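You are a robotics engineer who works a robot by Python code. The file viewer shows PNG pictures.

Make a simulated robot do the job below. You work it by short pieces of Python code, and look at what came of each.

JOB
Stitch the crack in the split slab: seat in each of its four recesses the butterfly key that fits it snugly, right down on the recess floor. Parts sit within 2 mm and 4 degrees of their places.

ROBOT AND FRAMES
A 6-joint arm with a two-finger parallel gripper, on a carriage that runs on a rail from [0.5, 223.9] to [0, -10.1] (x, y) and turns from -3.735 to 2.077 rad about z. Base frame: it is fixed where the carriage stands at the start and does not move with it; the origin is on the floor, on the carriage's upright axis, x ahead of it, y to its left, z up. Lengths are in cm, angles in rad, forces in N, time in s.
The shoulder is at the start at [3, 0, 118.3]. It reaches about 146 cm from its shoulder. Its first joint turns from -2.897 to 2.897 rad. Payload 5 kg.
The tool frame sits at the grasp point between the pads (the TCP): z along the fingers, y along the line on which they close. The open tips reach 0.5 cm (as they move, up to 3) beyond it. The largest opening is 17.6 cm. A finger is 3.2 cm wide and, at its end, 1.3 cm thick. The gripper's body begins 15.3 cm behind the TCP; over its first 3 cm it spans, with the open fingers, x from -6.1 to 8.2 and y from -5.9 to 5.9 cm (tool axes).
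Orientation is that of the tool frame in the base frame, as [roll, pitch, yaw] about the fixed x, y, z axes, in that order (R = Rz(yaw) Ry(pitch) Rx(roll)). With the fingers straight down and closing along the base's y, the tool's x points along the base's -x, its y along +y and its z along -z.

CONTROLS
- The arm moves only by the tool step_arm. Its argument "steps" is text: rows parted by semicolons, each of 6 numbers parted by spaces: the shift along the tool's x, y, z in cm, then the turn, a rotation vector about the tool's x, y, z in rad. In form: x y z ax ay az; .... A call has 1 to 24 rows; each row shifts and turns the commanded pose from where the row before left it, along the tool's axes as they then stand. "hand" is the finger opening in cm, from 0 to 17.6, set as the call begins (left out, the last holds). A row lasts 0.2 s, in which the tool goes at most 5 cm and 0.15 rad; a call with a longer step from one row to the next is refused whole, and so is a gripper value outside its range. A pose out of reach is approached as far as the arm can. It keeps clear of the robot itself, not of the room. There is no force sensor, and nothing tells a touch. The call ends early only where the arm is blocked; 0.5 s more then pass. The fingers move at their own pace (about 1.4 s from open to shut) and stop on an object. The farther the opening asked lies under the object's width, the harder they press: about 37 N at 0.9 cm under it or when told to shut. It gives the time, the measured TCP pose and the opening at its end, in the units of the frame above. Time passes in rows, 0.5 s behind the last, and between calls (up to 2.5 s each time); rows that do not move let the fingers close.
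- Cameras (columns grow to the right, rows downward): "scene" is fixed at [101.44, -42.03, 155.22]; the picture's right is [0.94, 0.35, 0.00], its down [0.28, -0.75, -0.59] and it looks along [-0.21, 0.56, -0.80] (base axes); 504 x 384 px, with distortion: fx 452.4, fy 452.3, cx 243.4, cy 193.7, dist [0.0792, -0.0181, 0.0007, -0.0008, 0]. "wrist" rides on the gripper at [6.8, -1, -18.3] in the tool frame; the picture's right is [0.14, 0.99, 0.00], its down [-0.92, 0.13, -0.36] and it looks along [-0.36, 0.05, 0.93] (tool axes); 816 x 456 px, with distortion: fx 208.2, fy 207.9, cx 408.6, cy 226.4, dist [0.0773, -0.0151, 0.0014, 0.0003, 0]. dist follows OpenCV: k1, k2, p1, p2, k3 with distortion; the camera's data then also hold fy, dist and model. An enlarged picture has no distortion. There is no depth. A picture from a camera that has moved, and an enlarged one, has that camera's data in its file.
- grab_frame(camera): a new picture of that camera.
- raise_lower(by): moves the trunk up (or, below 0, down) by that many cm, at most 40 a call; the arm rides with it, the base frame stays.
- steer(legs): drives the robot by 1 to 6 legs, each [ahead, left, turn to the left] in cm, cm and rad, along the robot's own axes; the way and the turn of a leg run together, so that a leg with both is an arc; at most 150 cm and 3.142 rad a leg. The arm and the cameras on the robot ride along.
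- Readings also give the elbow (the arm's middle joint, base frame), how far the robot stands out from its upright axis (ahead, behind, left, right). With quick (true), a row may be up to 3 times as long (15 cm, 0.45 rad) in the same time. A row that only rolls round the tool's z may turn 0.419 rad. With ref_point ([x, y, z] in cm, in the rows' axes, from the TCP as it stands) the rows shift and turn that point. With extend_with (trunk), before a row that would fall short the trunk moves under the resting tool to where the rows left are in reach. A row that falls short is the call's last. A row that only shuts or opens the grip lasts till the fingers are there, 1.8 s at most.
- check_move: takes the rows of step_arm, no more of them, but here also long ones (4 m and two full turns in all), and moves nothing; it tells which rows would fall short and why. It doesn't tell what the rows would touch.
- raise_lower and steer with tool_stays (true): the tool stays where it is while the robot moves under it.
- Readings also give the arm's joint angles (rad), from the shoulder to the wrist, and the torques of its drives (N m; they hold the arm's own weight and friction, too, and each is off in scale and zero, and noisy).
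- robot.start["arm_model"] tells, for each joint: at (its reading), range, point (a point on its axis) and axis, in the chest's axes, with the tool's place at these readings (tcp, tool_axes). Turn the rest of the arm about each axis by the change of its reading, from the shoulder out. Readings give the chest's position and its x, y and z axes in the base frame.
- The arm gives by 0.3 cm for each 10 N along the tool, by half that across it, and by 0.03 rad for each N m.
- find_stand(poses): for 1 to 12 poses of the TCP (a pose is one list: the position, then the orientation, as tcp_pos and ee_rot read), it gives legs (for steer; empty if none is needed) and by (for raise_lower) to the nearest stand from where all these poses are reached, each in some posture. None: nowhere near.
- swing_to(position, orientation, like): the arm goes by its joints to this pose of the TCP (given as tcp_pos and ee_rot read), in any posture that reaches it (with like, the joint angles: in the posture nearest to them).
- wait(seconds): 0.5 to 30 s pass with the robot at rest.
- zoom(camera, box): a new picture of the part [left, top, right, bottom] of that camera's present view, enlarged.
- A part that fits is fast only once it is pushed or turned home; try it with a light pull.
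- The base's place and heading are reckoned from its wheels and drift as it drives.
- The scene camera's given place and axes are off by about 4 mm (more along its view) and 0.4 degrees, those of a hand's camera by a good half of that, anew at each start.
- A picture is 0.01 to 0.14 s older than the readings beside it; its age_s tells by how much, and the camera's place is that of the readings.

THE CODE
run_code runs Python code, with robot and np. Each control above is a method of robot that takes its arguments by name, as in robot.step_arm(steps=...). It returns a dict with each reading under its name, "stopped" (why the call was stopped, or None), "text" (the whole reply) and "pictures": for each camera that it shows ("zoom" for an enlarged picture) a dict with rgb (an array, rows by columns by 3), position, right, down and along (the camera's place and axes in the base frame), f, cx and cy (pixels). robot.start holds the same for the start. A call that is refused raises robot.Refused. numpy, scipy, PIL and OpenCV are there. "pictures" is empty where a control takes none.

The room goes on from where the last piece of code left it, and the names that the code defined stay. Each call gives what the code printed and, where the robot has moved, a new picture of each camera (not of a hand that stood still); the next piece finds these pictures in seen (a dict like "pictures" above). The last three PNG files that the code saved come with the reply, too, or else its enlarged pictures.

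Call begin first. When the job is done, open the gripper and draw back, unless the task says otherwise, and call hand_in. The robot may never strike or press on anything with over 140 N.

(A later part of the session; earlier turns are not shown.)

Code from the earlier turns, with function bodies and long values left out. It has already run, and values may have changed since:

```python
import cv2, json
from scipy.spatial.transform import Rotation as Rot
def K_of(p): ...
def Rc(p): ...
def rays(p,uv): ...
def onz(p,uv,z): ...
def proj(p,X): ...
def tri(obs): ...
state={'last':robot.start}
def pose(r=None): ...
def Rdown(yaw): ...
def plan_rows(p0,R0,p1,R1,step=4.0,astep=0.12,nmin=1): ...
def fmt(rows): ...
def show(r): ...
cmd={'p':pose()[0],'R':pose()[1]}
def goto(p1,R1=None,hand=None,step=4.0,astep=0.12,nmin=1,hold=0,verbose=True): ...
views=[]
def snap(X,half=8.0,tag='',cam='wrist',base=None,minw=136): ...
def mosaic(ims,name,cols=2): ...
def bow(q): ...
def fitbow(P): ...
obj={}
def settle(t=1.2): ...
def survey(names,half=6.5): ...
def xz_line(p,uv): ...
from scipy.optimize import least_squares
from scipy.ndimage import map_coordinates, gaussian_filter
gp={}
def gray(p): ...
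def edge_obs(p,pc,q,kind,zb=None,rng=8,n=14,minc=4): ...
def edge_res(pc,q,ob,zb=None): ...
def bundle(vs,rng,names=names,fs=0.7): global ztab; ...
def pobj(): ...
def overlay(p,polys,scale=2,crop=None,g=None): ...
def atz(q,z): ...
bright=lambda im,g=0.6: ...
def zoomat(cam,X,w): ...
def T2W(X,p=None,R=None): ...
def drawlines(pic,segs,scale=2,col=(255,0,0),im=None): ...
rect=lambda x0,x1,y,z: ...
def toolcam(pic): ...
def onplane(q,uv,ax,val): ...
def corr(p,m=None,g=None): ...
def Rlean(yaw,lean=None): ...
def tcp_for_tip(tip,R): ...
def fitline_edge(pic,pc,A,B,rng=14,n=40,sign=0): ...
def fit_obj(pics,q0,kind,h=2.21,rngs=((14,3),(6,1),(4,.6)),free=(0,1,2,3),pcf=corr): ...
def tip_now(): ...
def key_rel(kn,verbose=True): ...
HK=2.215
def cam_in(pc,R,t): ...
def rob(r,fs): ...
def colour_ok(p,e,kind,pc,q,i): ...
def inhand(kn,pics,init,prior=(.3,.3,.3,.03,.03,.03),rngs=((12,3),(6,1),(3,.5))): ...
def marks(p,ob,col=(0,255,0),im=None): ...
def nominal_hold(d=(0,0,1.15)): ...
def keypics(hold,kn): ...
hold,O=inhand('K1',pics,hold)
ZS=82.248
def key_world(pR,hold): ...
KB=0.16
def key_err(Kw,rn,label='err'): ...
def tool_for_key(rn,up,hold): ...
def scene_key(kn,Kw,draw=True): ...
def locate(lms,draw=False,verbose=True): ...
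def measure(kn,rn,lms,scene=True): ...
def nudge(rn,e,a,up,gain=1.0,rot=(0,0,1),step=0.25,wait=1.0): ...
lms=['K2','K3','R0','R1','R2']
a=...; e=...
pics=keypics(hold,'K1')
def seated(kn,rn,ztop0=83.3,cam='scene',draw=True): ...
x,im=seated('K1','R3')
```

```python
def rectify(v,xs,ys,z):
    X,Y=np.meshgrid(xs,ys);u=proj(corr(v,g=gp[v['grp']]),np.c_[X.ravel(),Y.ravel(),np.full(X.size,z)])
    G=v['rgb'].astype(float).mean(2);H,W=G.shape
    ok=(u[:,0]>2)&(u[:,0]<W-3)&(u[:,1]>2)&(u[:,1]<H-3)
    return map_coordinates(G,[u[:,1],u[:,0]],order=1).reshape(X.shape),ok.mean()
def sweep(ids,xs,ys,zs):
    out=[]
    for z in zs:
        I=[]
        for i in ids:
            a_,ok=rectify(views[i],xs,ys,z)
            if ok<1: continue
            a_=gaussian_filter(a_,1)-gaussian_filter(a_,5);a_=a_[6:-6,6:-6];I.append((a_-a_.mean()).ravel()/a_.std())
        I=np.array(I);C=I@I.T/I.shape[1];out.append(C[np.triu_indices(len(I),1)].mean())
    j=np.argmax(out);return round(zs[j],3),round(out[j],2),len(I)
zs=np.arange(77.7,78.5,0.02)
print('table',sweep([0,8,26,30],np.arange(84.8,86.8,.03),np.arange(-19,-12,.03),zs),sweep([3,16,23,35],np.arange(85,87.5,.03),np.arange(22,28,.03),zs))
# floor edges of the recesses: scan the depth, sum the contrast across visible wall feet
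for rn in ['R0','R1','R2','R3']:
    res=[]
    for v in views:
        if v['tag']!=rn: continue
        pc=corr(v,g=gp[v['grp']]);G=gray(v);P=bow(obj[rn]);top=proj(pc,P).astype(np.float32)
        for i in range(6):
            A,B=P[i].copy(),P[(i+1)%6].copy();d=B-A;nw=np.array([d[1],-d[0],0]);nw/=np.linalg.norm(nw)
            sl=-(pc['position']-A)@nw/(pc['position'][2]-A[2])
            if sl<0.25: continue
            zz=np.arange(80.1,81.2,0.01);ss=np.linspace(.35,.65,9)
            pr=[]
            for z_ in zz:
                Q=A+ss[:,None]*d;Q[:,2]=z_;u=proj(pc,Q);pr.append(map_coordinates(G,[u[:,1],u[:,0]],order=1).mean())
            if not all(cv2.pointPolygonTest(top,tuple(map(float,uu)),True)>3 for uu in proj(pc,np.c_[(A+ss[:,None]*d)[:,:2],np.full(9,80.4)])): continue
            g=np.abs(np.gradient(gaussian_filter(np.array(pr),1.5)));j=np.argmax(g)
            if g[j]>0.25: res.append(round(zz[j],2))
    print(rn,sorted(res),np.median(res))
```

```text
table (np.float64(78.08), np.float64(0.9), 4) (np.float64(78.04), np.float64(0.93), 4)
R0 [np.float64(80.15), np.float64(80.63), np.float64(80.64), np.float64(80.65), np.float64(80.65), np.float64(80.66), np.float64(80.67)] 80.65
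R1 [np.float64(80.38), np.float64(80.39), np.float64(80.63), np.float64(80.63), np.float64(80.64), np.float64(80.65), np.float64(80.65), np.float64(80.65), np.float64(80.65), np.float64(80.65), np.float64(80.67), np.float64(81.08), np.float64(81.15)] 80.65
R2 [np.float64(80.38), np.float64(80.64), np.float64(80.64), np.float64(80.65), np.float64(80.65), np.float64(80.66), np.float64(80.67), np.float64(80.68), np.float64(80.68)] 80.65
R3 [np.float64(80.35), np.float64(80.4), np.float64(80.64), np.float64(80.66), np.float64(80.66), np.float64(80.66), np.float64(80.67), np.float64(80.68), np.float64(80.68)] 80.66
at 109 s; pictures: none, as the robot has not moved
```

```python
KB=0.19
def press(rn,along=0.5,maxF=22):
    r=obj[rn];R=Rlean(r[3]);c=np.array([r[0]+along*np.cos(r[3]),r[1]+along*np.sin(r[3])])
    goto(tcp_for_tip([c[0],c[1],85.2],R),R,hand=0.0,step=0.6,hold=5,verbose=False)
    goto(tcp_for_tip([c[0],c[1],84.0],R),R,step=0.4,verbose=False)
    t0=np.mean([settle(0.5)['joint torques'][1] for _ in range(2)])
    for zt in np.arange(83.6,82.3,-0.2):
        goto(tcp_for_tip([c[0],c[1],zt],R),R,step=0.1,verbose=False);rr=settle(0.5)
        F=(rr['joint torques'][1]-t0)/1.05
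        print('cmd tip',round(zt,2),'read tip',round(tip_now()[2],2),'F~',round(F,1),rr['stopped'])
        if F>maxF: break
    z=zoomat('scene',r[:3]+[0,0,1],84)
    goto(tcp_for_tip([c[0],c[1],85.5],R),R,step=0.5,verbose=False)
    return z
z=press('R3')
R=cmd['R'];goto(tcp_for_tip([99,24,89],R),R,hand=5.0,step=1.5,verbose=False);show(settle())
x,im=seated('K1','R3');x2,im2=seated('K1','R3',cam='wrist')
mosaic([z,im,bright(im2)],'b.png')
```

```text
cmd tip 83.6 read tip 83.46 F~ -0.0 None
cmd tip 83.4 read tip 83.42 F~ 0.0 None
cmd tip 83.2 read tip 83.42 F~ 3.7 None
cmd tip 83.0 read tip 83.41 F~ 5.6 None
cmd tip 82.8 read tip 83.41 F~ 9.5 None
cmd tip 82.6 read tip 83.4 F~ 11.0 None
cmd tip 82.4 read tip 83.4 F~ 14.8 None
t 126.7 tcp [98.86 23.89 91.54] tilt/yaw deg [-0.03 -3.72  4.67] gap 5.01 stop None q [-0.25, 0.991, 0.0, 1.243, -0.014, 0.845, 0.176] tq [-1.46, -65.43, -6.24, -5.02, -0.1, -0.33, -1.1]
K1 in R3 scene top silhouette z 83.112 depth 1.541 xy [ 0.003 -0.001] roll/pitch [0.02 0.07] inliers 72 72
K1 in R3 wrist top silhouette z 83.454 depth 1.199 xy [0.    0.008] roll/pitch [-0.02  2.47] inliers 47 57
at 127 s; pictures: scene, wrist, b.png
```

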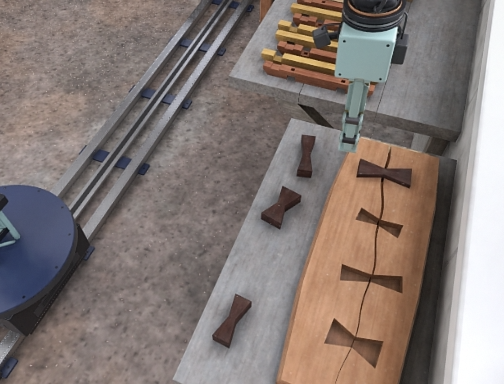

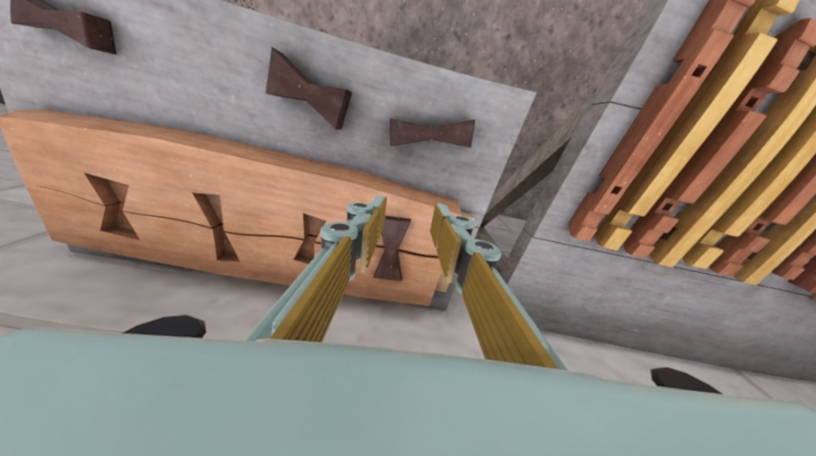

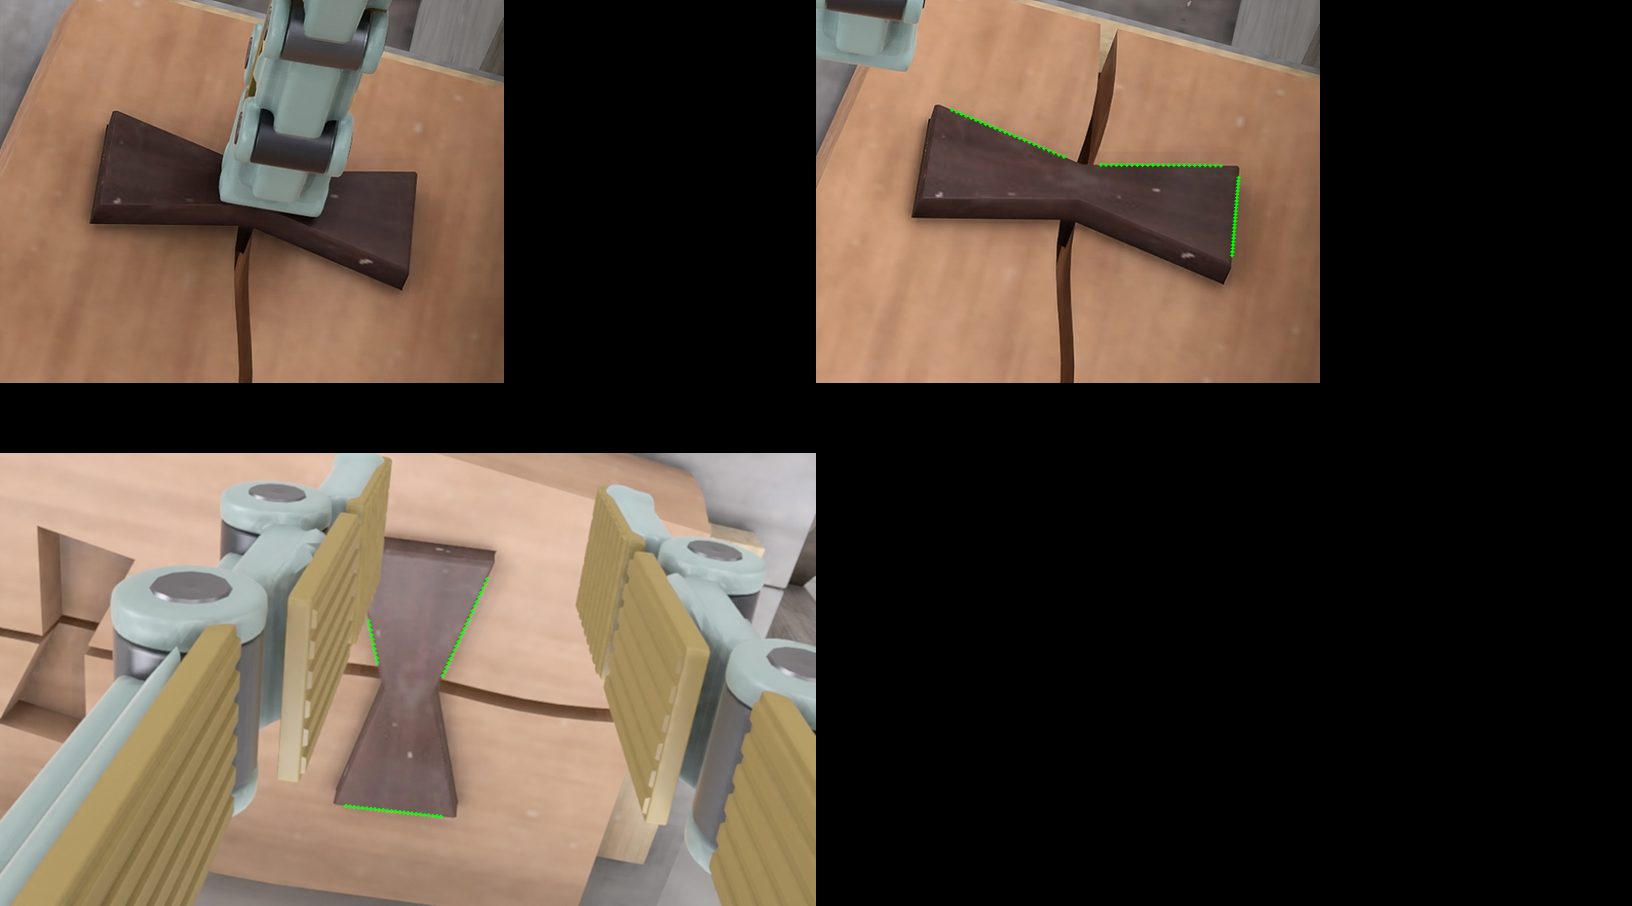

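```python
def approach(kn,depth=1.0):
    k=obj[kn];R=Rlean(k[3])
    t=tip_now();goto(tcp_for_tip([min(t[0],99),t[1],max(t[2],88)],cmd['R']),hand=5.0,step=2,verbose=False)
    goto(tcp_for_tip([k[0],k[1],88],R),R,step=3,astep=0.11,verbose=False)
    goto(tcp_for_tip([k[0],k[1],82],R),R,step=1.5,verbose=False);settle()
    d,dy,_=key_rel(kn)
    goto(cmd['p']+[d[0]*.7,d[1]*.7,d[2]+0.3],step=0.6,verbose=False);settle()
    d,dy,_=key_rel(kn)
    goto(cmd['p']+[d[0]*.6,d[1]*.6,d[2]-depth],step=0.4,verbose=False);settle()
    d,dy,z=key_rel(kn)
    for i in range(3):
        al=d[0]*np.cos(k[3])+d[1]*np.sin(k[3])
        if abs(al)<0.07 and np.hypot(d[0],d[1])<0.14: break
        goto(cmd['p']+[d[0]*.55,d[1]*.55,0],verbose=False);settle();d,dy,z=key_rel(kn)
    return d,z
d,z=approach('K2')
mosaic([z,zoomat('scene',obj['K2'][:3],84)],'b.png')
```

```text
key-tip [ 0.222 -0.071 -1.505] dyaw deg 0.13 118 0.14
key-tip [-0.119  0.163 -0.225] dyaw deg 0.2 117 0.17
key-tip [-0.076 -0.047  1.154] dyaw deg 0.08 114 0.15
at 137 s; pictures: scene, wrist, b.png
```

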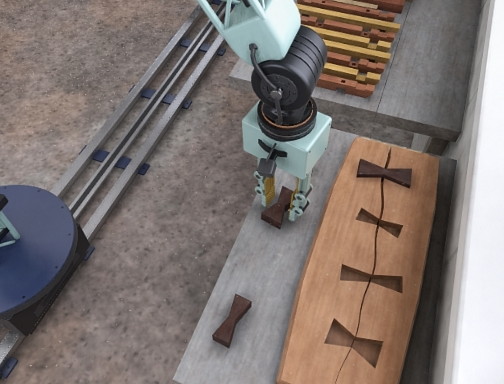

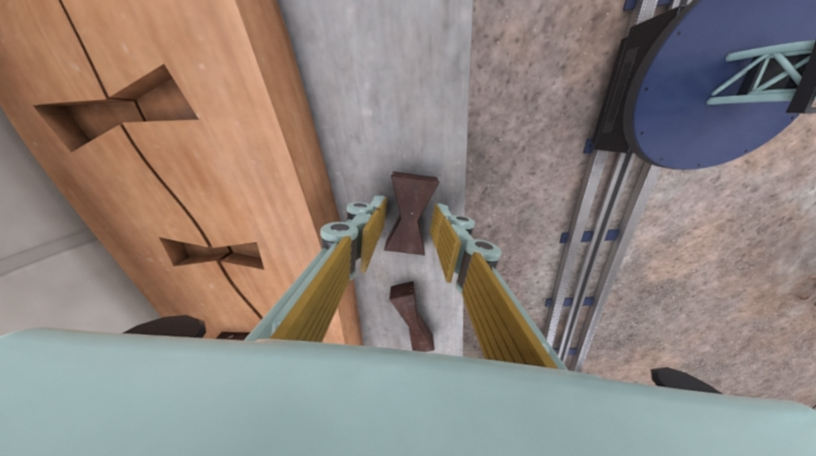

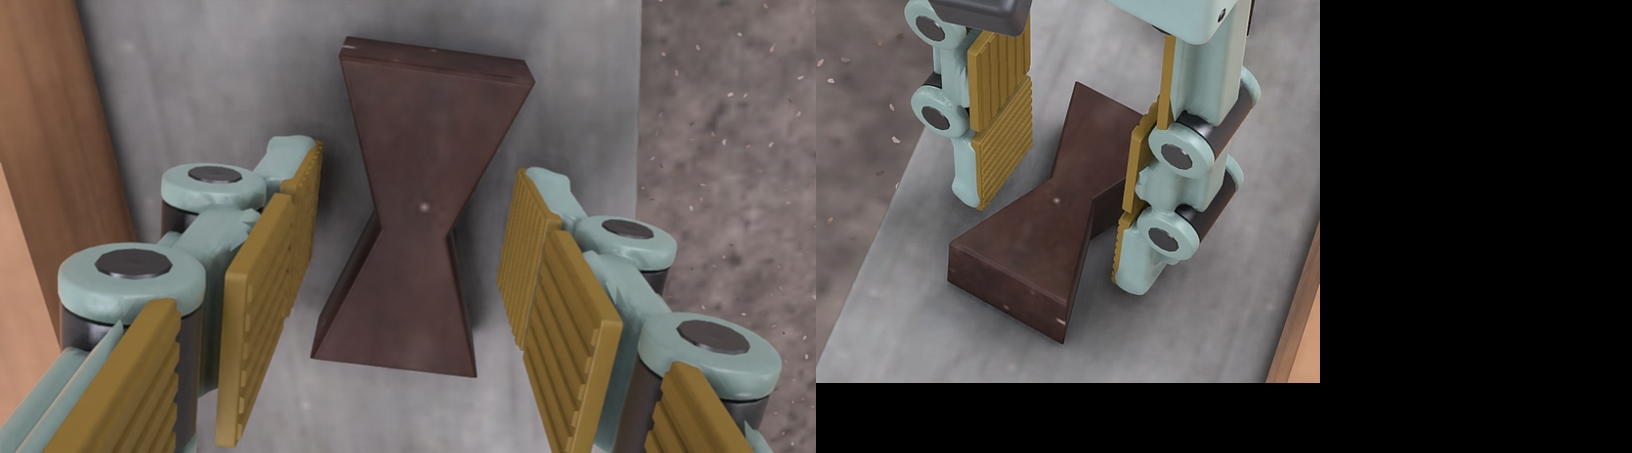

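```python
def grip_carry(kn,rn,d):
    global hold
    k=obj[kn];w=k[6]+3.2*(k[5]-k[6])/k[4]
    goto(cmd['p'],hand=round(w-1.15,2),hold=6,verbose=False);show(settle(0.8))
    goto(cmd['p']+[0,0,2],step=0.6,verbose=False)
    goto(cmd['p']+[0,0,6.5],step=1.5,verbose=False)
    r=obj[rn];R=Rlean(r[3])
    goto(tcp_for_tip([104,r[1]+(-5 if rn!='R0' else 5),87.5],R),R,step=2.5,astep=0.1,verbose=False);show(settle())
    hold=nominal_hold((0,0,d[2]));pics=keypics(hold,kn);hold,O=inhand(kn,pics,hold)
    mosaic([marks(p_,o) for p_,o in zip(pics,O)],'b.png')
grip_carry('K2','R0',d)
```

```text
t 139.8 tcp [90.    9.69 81.91] tilt/yaw deg [ 0.15 -4.24 76.7 ] gap 2.92 stop None q [-0.086, 0.972, 0.0, 1.56, 0.127, 0.592, -1.361] tq [-1.62, -59.44, -6.65, -2.35, 0.27, 0.29, -1.17]
t 147.1 tcp [103.76  -7.88  90.04] tilt/yaw deg [-0.21 -3.95 -5.94] gap 2.92 stop None q [0.075, 1.038, 0.0, 1.164, -0.009, 0.869, 0.035] tq [-1.65, -66.74, -5.93, -4.29, -0.05, -0.22, -1.04]
inhand d [ 0.068 -0.058 -0.334] [-0.13 -0.07 -0.22] n 136 med 0.07 sd [0.006 0.004 0.012] [0.18 0.13 0.07]
at 147 s; pictures: scene, wrist, b.png
```

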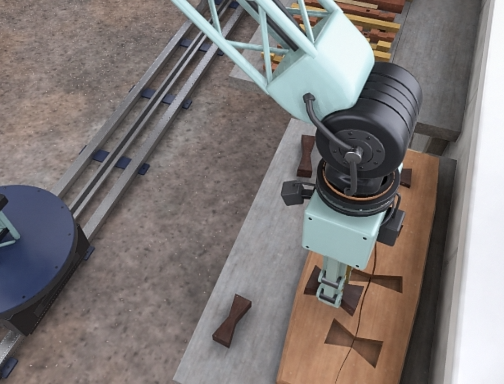

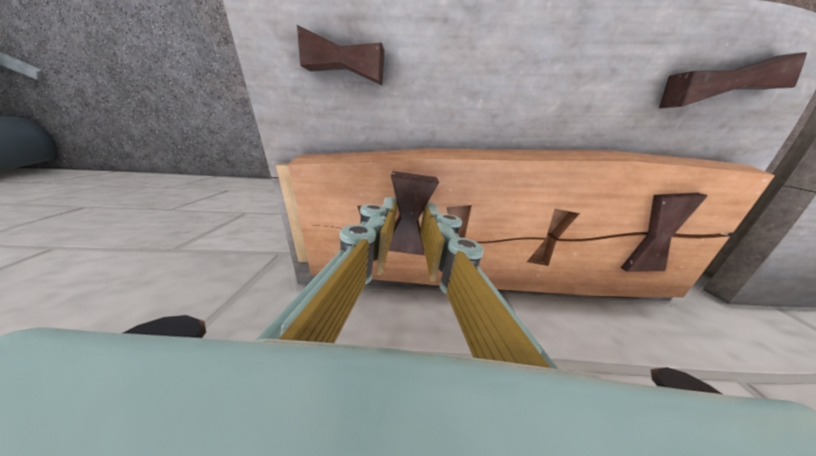

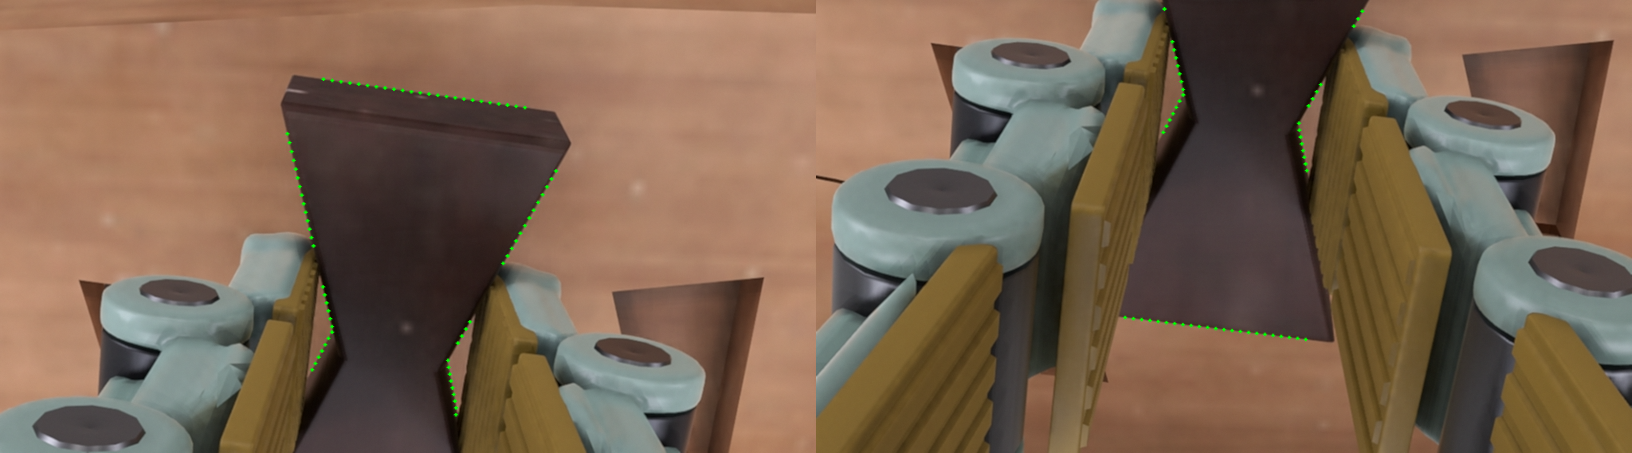

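```python
def measure2(kn,rn,lms,refit=True):
    global hold
    if refit:
        h2,O=inhand(kn,keypics(hold,kn),hold,prior=(.1,.1,.1,.005,.005,.01),rngs=((10,2),(4,.7),(3,.5)));
    else: h2=hold
    pR=locate(lms,verbose=False);Kw=key_world(pR,h2);e,a=key_err(Kw,rn,'wrist')
    Ks,im=scene_key(kn,Kw);es,as_=key_err(Ks,rn,'scene');state['im']=im
    return e,a,es,as_
def hover(kn,rn):
    p1,R1=tool_for_key(rn,2.2,hold);goto(p1,R1,step=1.5,verbose=False)
    p1,R1=tool_for_key(rn,0.7,hold);goto(p1,R1,step=0.4,verbose=False);show(settle(1.5))
lms=['K0','R1','R2']
hover('K2','R0')
e,a,es,as_=measure2('K2','R0',lms)
mosaic([cv2.resize(state['im'],None,fx=2,fy=2,interpolation=cv2.INTER_CUBIC)],'b.png',1)
```

```text
t 151.3 tcp [108.85 -12.8   86.92] tilt/yaw deg [-0.02 -3.84 -5.99] gap 2.92 stop None q [0.12, 1.164, 0.0, 0.929, 0.0, 0.981, -0.017] tq [-1.37, -70.64, -6.15, -5.82, 0.13, -0.26, -1.11]
inhand d [-0.044  0.005  0.122] [-0.51 -0.14 -0.46] n 114 med 0.28 sd [0.011 0.005 0.02 ] [0.19 0.14 0.08]
wrist bottom centre along/across/up [-0.207 -0.03   0.739] roll/pitch/yaw deg [-0.6  -0.03 -0.31]
scene n 72 med 0.1
scene bottom centre along/across/up [-0.184 -0.011  0.739] roll/pitch/yaw deg [-0.6  -0.02  0.01]
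at 151 s; pictures: scene, wrist, b.png
```

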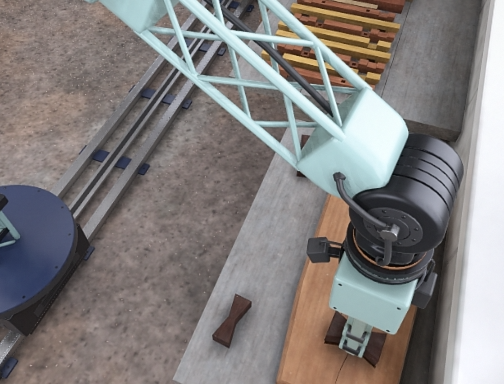

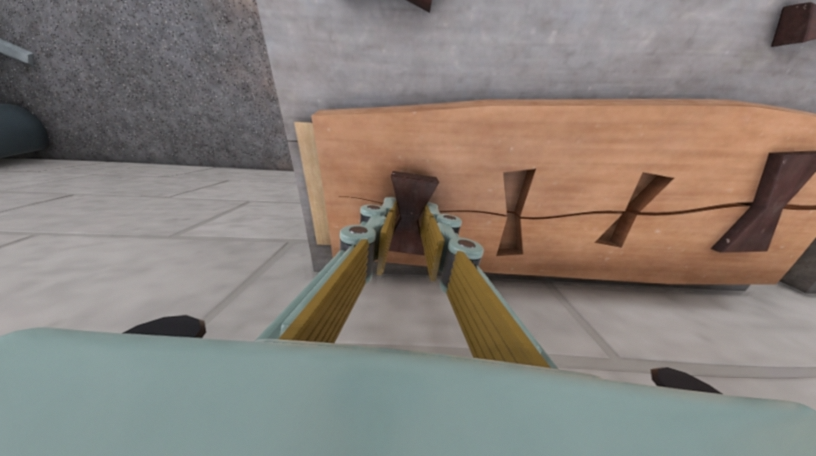

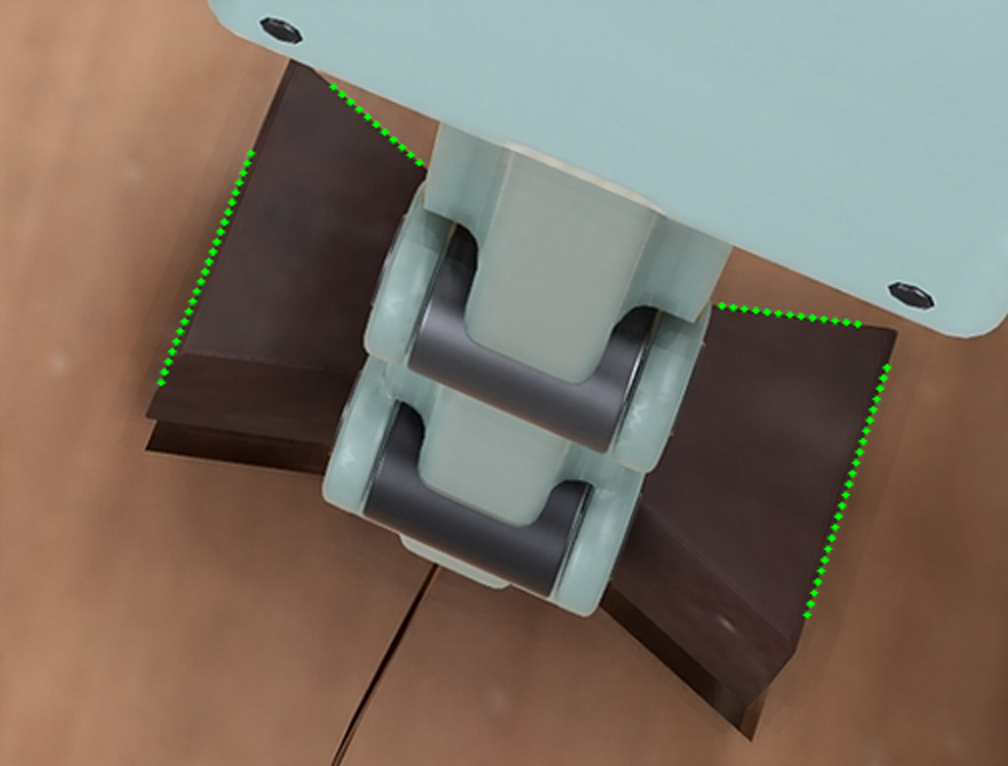

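```python
def align(kn,rn,lms,n=7):
    for i in range(n):
        e,a,es,as_=measure2(kn,rn,lms,refit=False)
        em=e.copy();em[:2]=0.4*e[:2]+0.6*es[:2];am=a.copy();am[2]=(a[2]+as_[2])/2
        if np.hypot(*em[:2])<0.05 and em[2]<0.36 and abs(am[2])<np.radians(0.3): break
        nudge(rn,em,am,0.28 if em[2]>0.36 or em[2]<0.15 else em[2],gain=0.55,rot=(0,0,1.0 if abs(am[2])>np.radians(.2) else 0),wait=1.5)
    return em,am
e,a=align('K2','R0',lms)
mosaic([cv2.resize(state['im'],None,fx=2,fy=2,interpolation=cv2.INTER_CUBIC)],'b.png',1)
```

```text
wrist bottom centre along/across/up [-0.169 -0.014  0.617] roll/pitch/yaw deg [-0.09  0.11  0.15]
scene n 72 med 0.13
scene bottom centre along/across/up [-0.178  0.057  0.617] roll/pitch/yaw deg [-0.09  0.13  0.07]
moved [ 0.094 -0.026 -0.337] cmd-read [-0.02 -0.1  -0.02] gap 2.92 tq [-0.95, -69.28, -6.17, -5.87, -0.03, -0.2, -1.16]
wrist bottom centre along/across/up [0.016 0.058 0.416] roll/pitch/yaw deg [-0.07  0.18  0.11]
scene n 72 med 0.14
scene bottom centre along/across/up [-0.104  0.062  0.415] roll/pitch/yaw deg [-0.07  0.18  0.1 ]
moved [ 0.027 -0.037 -0.136] cmd-read [ 0.07 -0.07  0.05] gap 2.92 tq [-1.62, -70.26, -5.52, -6.09, 0.09, -0.37, -1.18]
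wrist bottom centre along/across/up [ 0.001 -0.082  0.293] roll/pitch/yaw deg [-0.11  0.15  0.06]
scene n 71 med 0.18
scene bottom centre along/across/up [-0.074 -0.003  0.293] roll/pitch/yaw deg [-0.11  0.14  0.08]
moved [0.026 0.016 0.   ] cmd-read [ 0.09 -0.05  0.05] gap 2.92 tq [-1.53, -69.75, -6.74, -5.45, -0.12, -0.05, -1.03]
wrist bottom centre along/across/up [ 0.001 -0.083  0.293] roll/pitch/yaw deg [-0.1   0.15  0.06]
scene n 71 med 0.18
scene bottom centre along/across/up [-0.074 -0.003  0.293] roll/pitch/yaw deg [-0.1   0.14  0.08]
moved [0.026 0.016 0.   ] cmd-read [ 0.12 -0.04  0.05] gap 2.92 tq [-0.21, -70.45, -5.05, -6.81, -0.15, -0.12, -0.98]
wrist bottom centre along/across/up [ 0.002 -0.084  0.296] roll/pitch/yaw deg [-0.12  0.15  0.07]
scene n 71 med 0.18
scene bottom centre along/across/up [-0.073 -0.006  0.295] roll/pitch/yaw deg [-0.12  0.15  0.08]
moved [0.026 0.018 0.   ] cmd-read [ 0.05 -0.03  0.04] gap 2.92 tq [-0.56, -70.28, -5.62, -6.72, -0.01, -0.16, -1.17]
wrist bottom centre along/across/up [0.116 0.052 0.221] roll/pitch/yaw deg [-0.07  0.18  0.12]
scene n 48 med 0.08
scene bottom centre along/across/up [0.014 0.062 0.221] roll/pitch/yaw deg [-0.07  0.18  0.07]
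moved [-0.033 -0.028  0.   ] cmd-read [ 0.01 -0.06  0.04] gap 2.92 tq [-2.09, -70.86, -6.38, -5.49, 0.01, -0.46, -1.15]
wrist bottom centre along/across/up [0.116 0.052 0.22 ] roll/pitch/yaw deg [-0.07  0.18  0.12]
scene n 47 med 0.07
scene bottom centre along/across/up [0.015 0.063 0.22 ] roll/pitch/yaw deg [-0.07  0.18  0.07]
moved [-0.034 -0.029  0.   ] cmd-read [ 0.08 -0.15  0.09] gap 2.92 tq [-1.36, -69.83, -8.07, -6.19, -0.09, -0.23, -1.17]
at 165 s; pictures: scene, wrist, b.png
```

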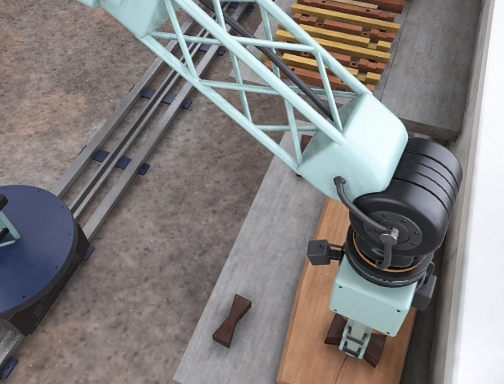

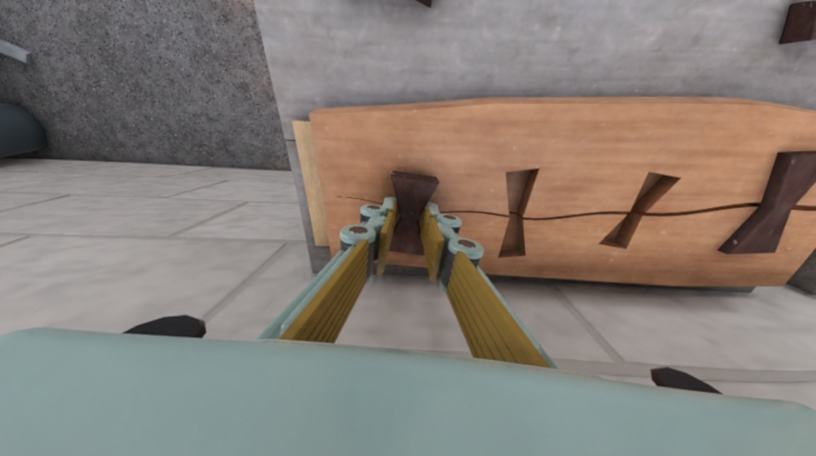

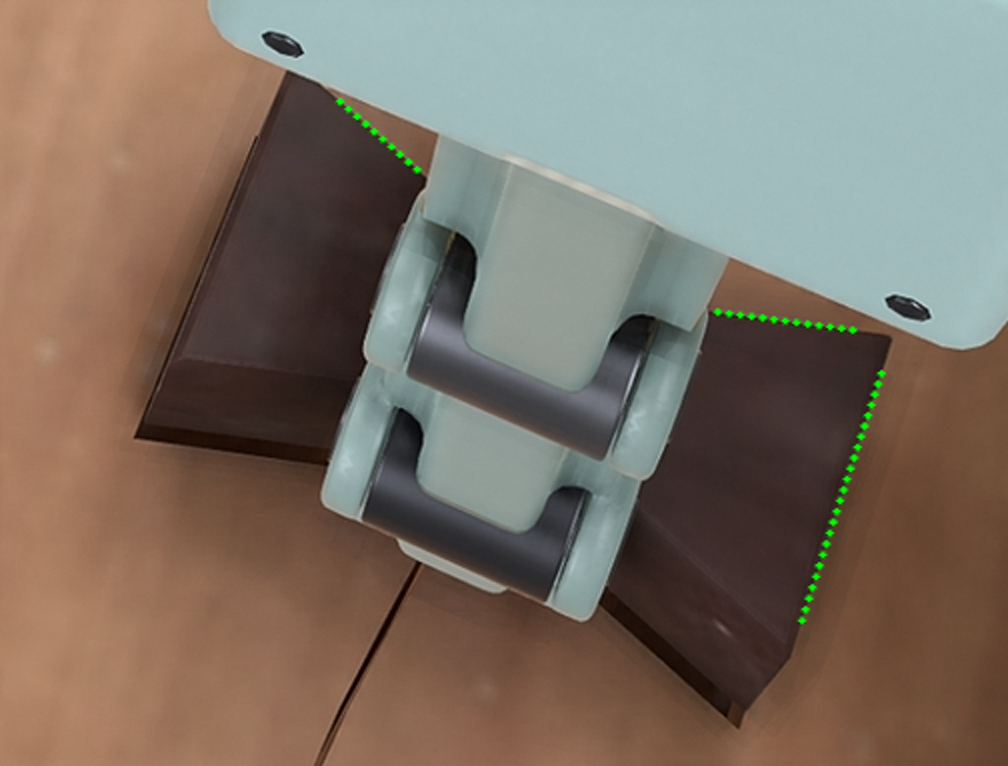

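```python
e,a,es,as_=measure2('K2','R0',lms,refit=False)
if np.hypot(*es[:2])<0.1:
    nudge('R0',e,a,-0.35,gain=0,step=0.12);e,a,es,as_=measure2('K2','R0',lms,refit=False)
pics=keypics(hold,'K2')
mosaic([state['im']]+[bright(p_['rgb']) for p_ in pics],'b.png')
```

```text
wrist bottom centre along/across/up [-0.139  0.115  0.129] roll/pitch/yaw deg [-0.16  0.21  0.15]
scene n 71 med 0.08
scene bottom centre along/across/up [-0.067  0.048  0.129] roll/pitch/yaw deg [-0.16  0.22  0.13]
moved [ 0.     0.    -0.479] cmd-read [0.2  0.01 0.02] gap 2.92 tq [0.51, -68.83, -6.77, -6.3, -0.6, 0.97, -0.98]
wrist bottom centre along/across/up [-0.079 -0.188 -0.242] roll/pitch/yaw deg [-0.16  0.18  0.07]
scene n 93 med 0.1
scene bottom centre along/across/up [-0.048 -0.009 -0.242] roll/pitch/yaw deg [-0.17  0.17  0.35]
at 167 s; pictures: scene, wrist, b.png
```

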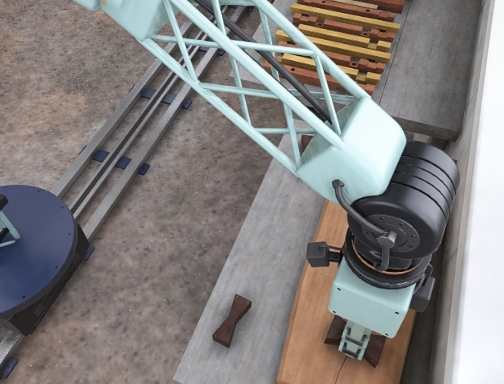

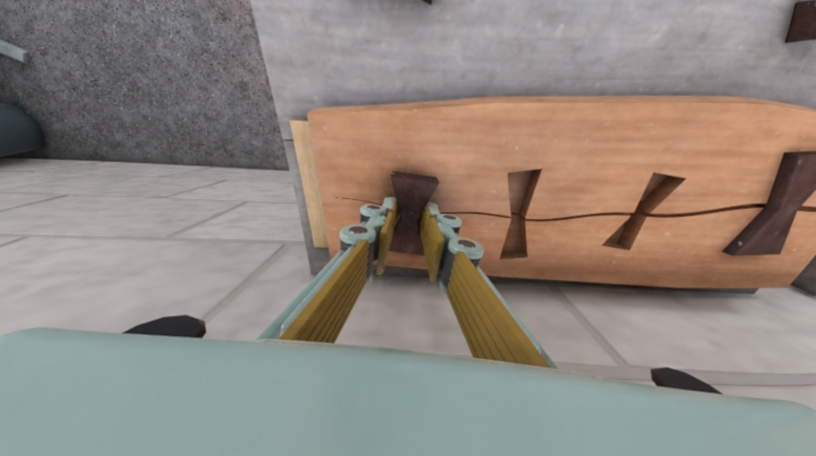

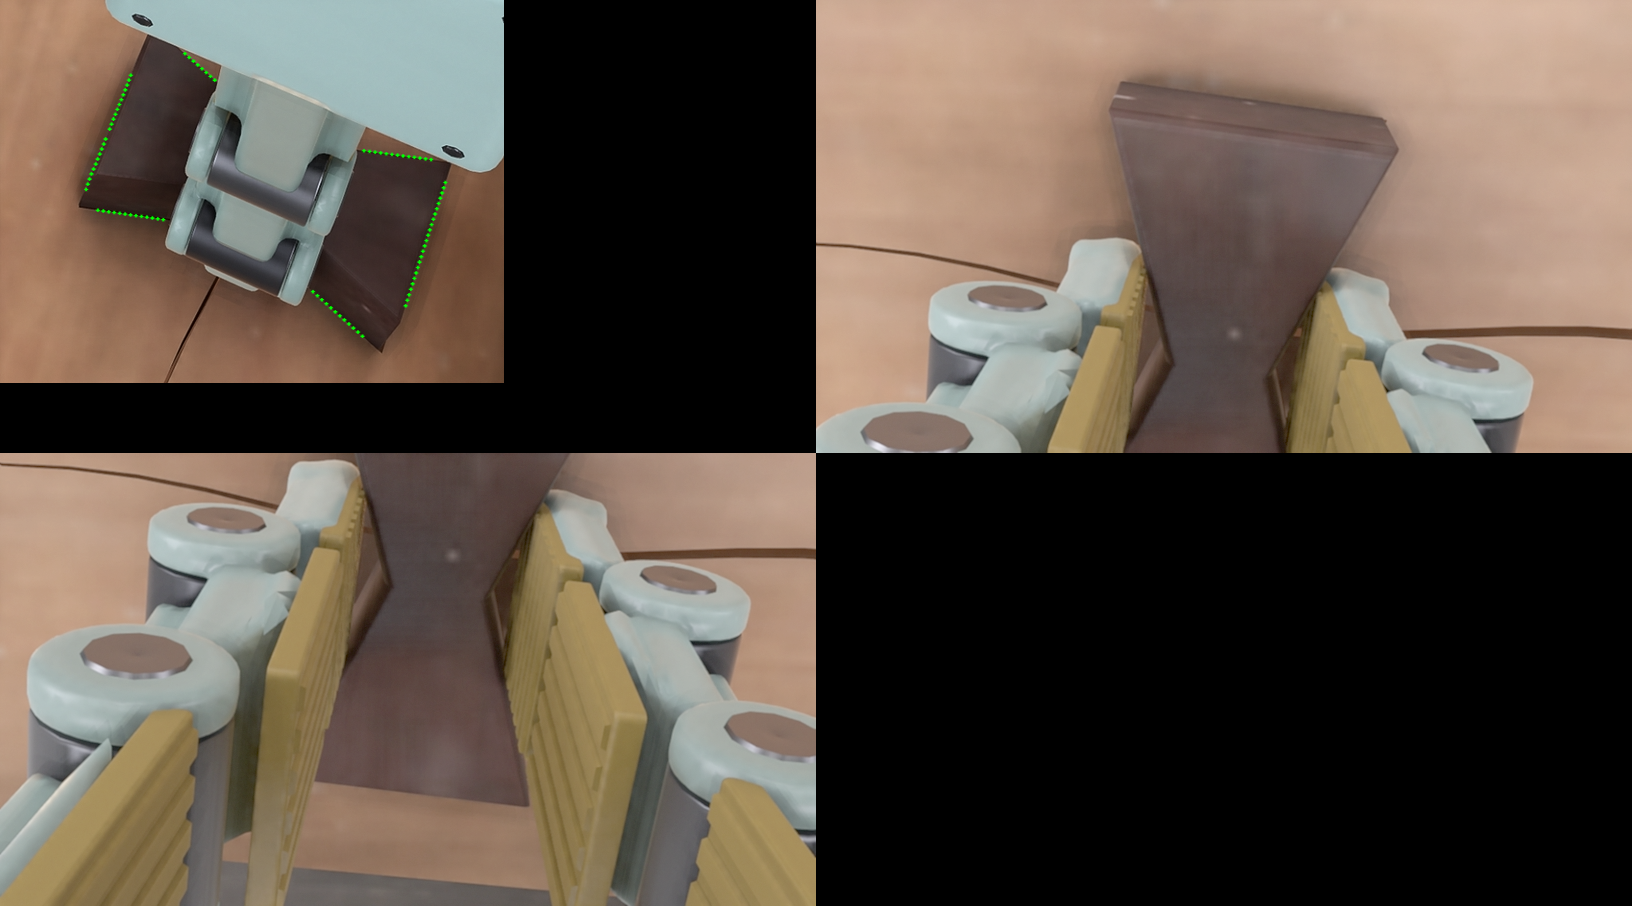

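```python
nudge('R0',e,a,-0.65,gain=0.4,rot=(0,0,0),step=0.12);e,a,es,as_=measure2('K2','R0',lms,refit=False)
if e[2]<-0.45:
    nudge('R0',e,a,-1.0,gain=0.0,step=0.12);e,a,es,as_=measure2('K2','R0',lms,refit=False)
pics=keypics(hold,'K2')
mosaic([state['im']]+[bright(p_['rgb']) for p_ in pics],'b.png')
```

```text
moved [ 0.04   0.071 -0.408] cmd-read [0.07 0.   0.11] gap 2.92 tq [-3.12, -69.86, -5.21, -6.27, 0.6, 0.61, -1.26]
wrist bottom centre along/across/up [-0.009 -0.033 -0.806] roll/pitch/yaw deg [-0.23  0.08  0.09]
scene n 70 med 0.2
scene bottom centre along/across/up [-0.004  0.095 -0.805] roll/pitch/yaw deg [-0.23  0.1  -0.06]
moved [ 0.     0.    -0.194] cmd-read [ 0.13 -0.12 -0.02] gap 2.92 tq [-4.33, -69.22, -7.09, -5.19, 1.19, 0.58, -1.11]
wrist bottom centre along/across/up [-0.082  0.05  -0.893] roll/pitch/yaw deg [-0.3  0.1 -0.1]
scene n 73 med 0.45
scene bottom centre along/across/up [-0.024  0.137 -0.893] roll/pitch/yaw deg [-0.3   0.11 -1.27]
at 171 s; pictures: scene, wrist, b.png
```

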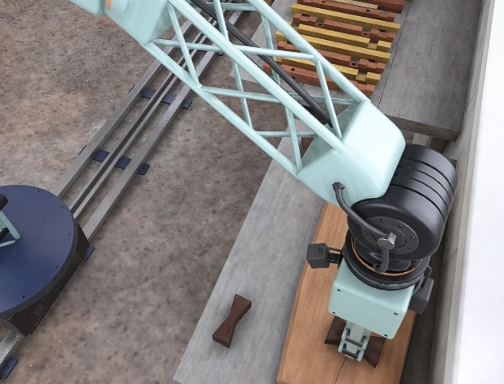

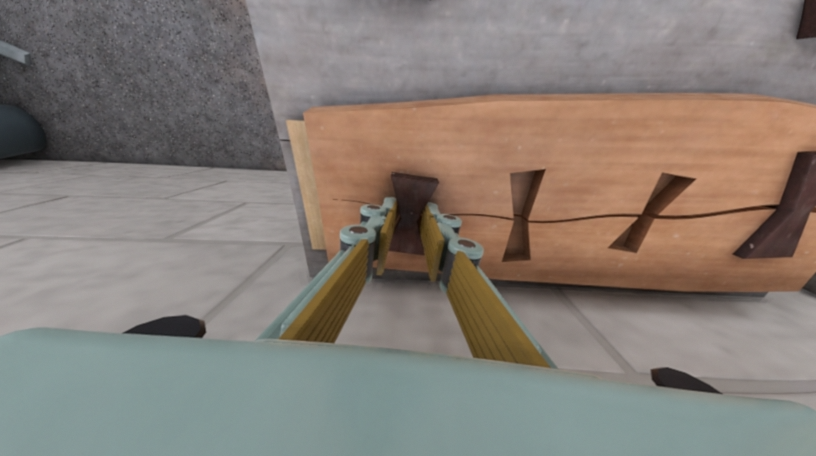

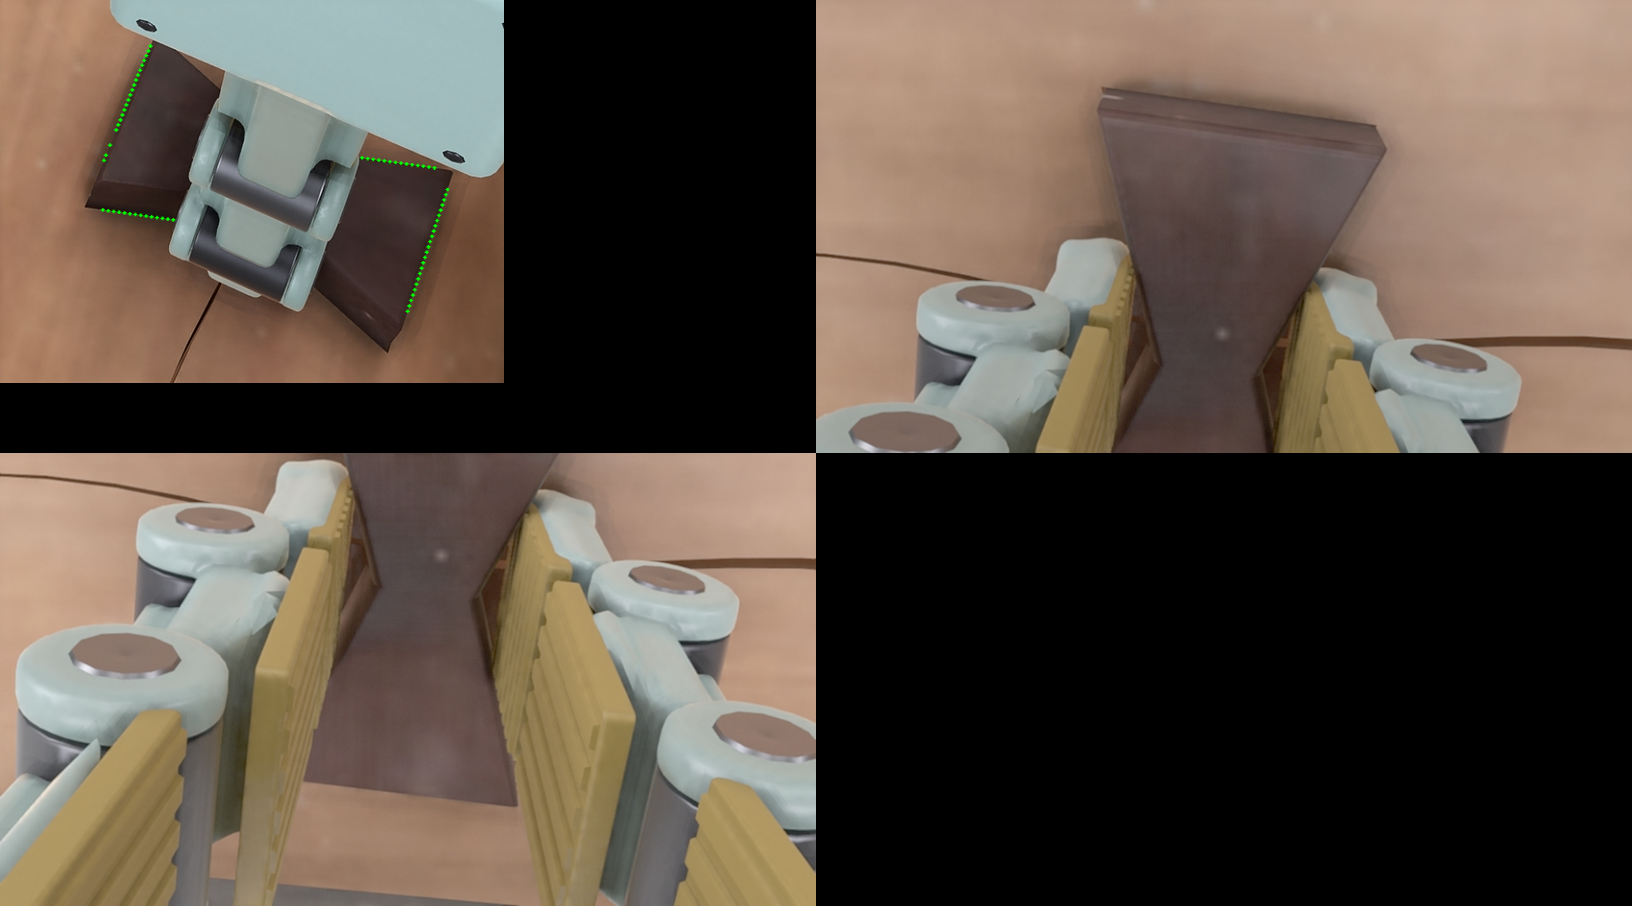

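```python
def release_press(kn,rn):
    r=obj[rn]
    goto(cmd['p'],hand=4.3,hold=4,verbose=False)
    goto(cmd['p']+[-0.3,0,2.6],step=0.6,verbose=False);settle(0.6)
    z=press(rn,along=0.3,maxF=18)
    R=cmd['R'];goto(tcp_for_tip([97,r[1],88.5],R),R,hand=5.0,step=1.5,verbose=False);show(settle())
    x,im=seated(kn,rn)
    mosaic([z,im],'b.png')
release_press('K2','R0')
```

```text
cmd tip 83.6 read tip 83.48 F~ 0.2 None
cmd tip 83.4 read tip 83.51 F~ 1.8 None
cmd tip 83.2 read tip 83.5 F~ 6.4 None
cmd tip 83.0 read tip 83.49 F~ 7.4 None
cmd tip 82.8 read tip 83.49 F~ 12.3 None
cmd tip 82.6 read tip 83.48 F~ 15.9 None
cmd tip 82.4 read tip 83.48 F~ 17.0 None
t 192.1 tcp [ 96.74 -12.97  90.89] tilt/yaw deg [-0.09 -4.07 -6.22] gap 5.0 stop None q [0.136, 0.937, 0.0, 1.389, 0.002, 0.745, -0.031] tq [-0.28, -62.47, -6.34, -4.84, -0.06, -0.15, -1.35]
K2 in R0 scene top silhouette z 83.048 depth 1.605 xy [ 0.026 -0.007] roll/pitch [-0.05  0.3 ] inliers 69 69
at 192 s; pictures: scene, wrist, b.png
```

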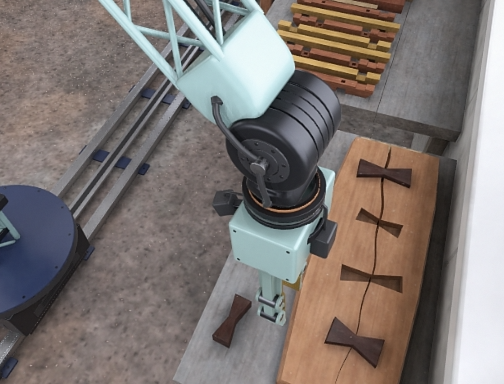

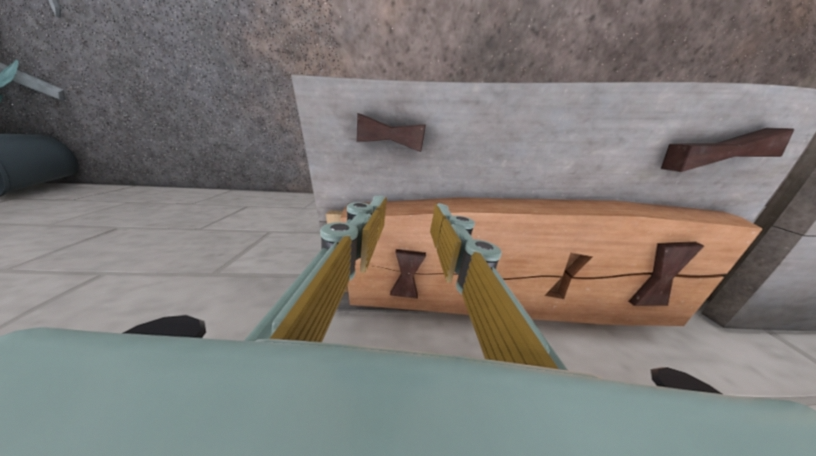

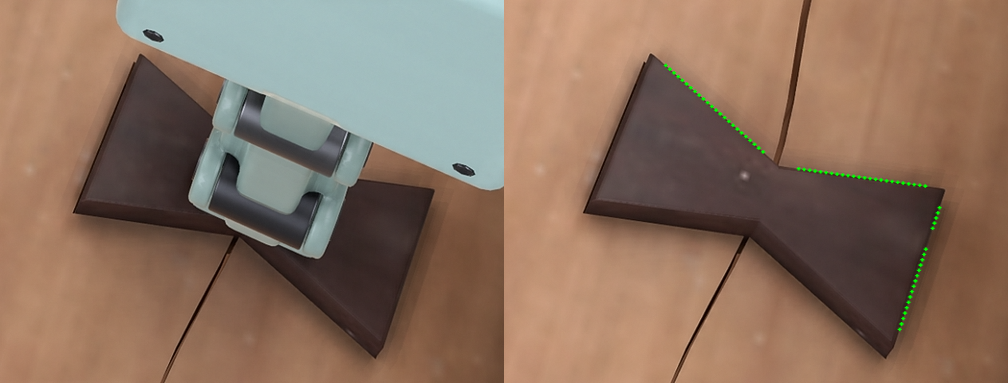

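```python
obj['S0']=np.r_[obj['R0'][:2],83.06,obj['R0'][3],obj['K2'][4:]]
obj['S3']=np.r_[obj['R3'][:2],83.08,obj['R3'][3],obj['K1'][4:]]
d,z=approach('K3')
mosaic([z,zoomat('scene',obj['K3'][:3],84)],'b.png')
```

```text
key-tip [-0.045 -0.068 -1.406] dyaw deg 0.1 120 0.08
key-tip [-0.047 -0.07  -0.388] dyaw deg 0.1 118 0.11
key-tip [-0.044  0.045  1.074] dyaw deg -0.04 100 0.13
at 203 s; pictures: scene, wrist, b.png
```

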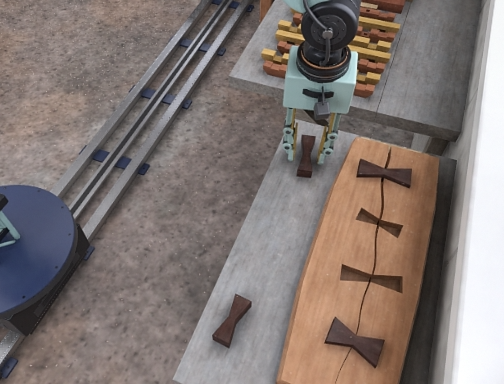

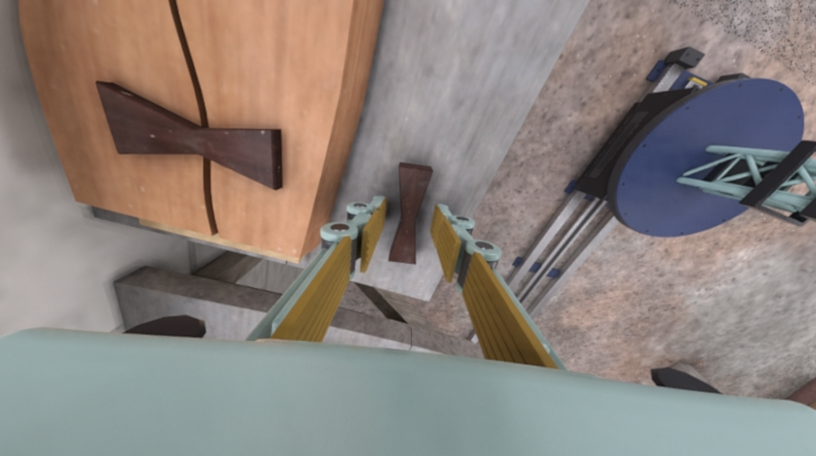

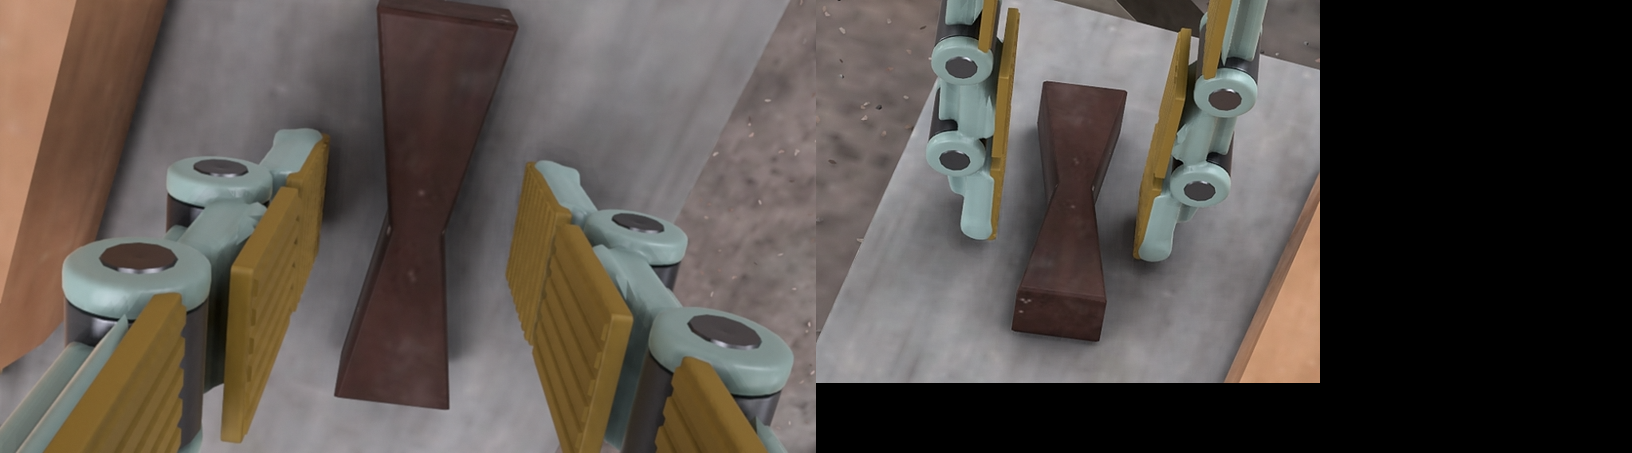

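```python
grip_carry('K3','R1',d)
lms=['S0','R2','S3']
hover('K3','R1')
e,a,es,as_=measure2('K3','R1',lms,refit=False)
mosaic([cv2.resize(state['im'],None,fx=2,fy=2,interpolation=cv2.INTER_CUBIC)],'a.png',1)
```

```text
t 206.0 tcp [90.9  24.77 81.82] tilt/yaw deg [ 9.0000e-02 -4.0700e+00  1.0116e+02] gap 1.95 stop None q [-0.248, 1.021, 0.0, 1.429, 0.112, 0.693, -1.604] tq [-0.75, -62.62, -6.08, -4.04, 0.23, 0.23, -1.08]
t 213.7 tcp [103.89  -5.96  89.86] tilt/yaw deg [ 0.15 -3.78  7.77] gap 1.95 stop None q [0.065, 1.04, 0.0, 1.166, 0.019, 0.871, -0.211] tq [-1.44, -65.95, -4.34, -5.52, 0.0, -0.38, -1.26]
inhand d [ 0.082  0.063 -0.091] [-0.01 -0.27 -0.22] n 116 med 0.07 sd [0.005 0.003 0.014] [0.23 0.18 0.04]
t 217.9 tcp [109.35  -1.    86.61] tilt/yaw deg [ 0.15 -3.78  7.77] gap 1.95 stop None q [0.012, 1.162, 0.0, 0.941, 0.014, 0.972, -0.157] tq [-1.52, -70.62, -7.27, -6.6, 0.21, -0.31, -1.07]
wrist bottom centre along/across/up [-0.029  0.041  0.463] roll/pitch/yaw deg [-0.03 -0.16 -0.22]
scene n 57 med 0.08
scene bottom centre along/across/up [-0.011 -0.004  0.463] roll/pitch/yaw deg [-0.03 -0.16 -0.44]
at 218 s; pictures: scene, wrist, b.png, a.png
```

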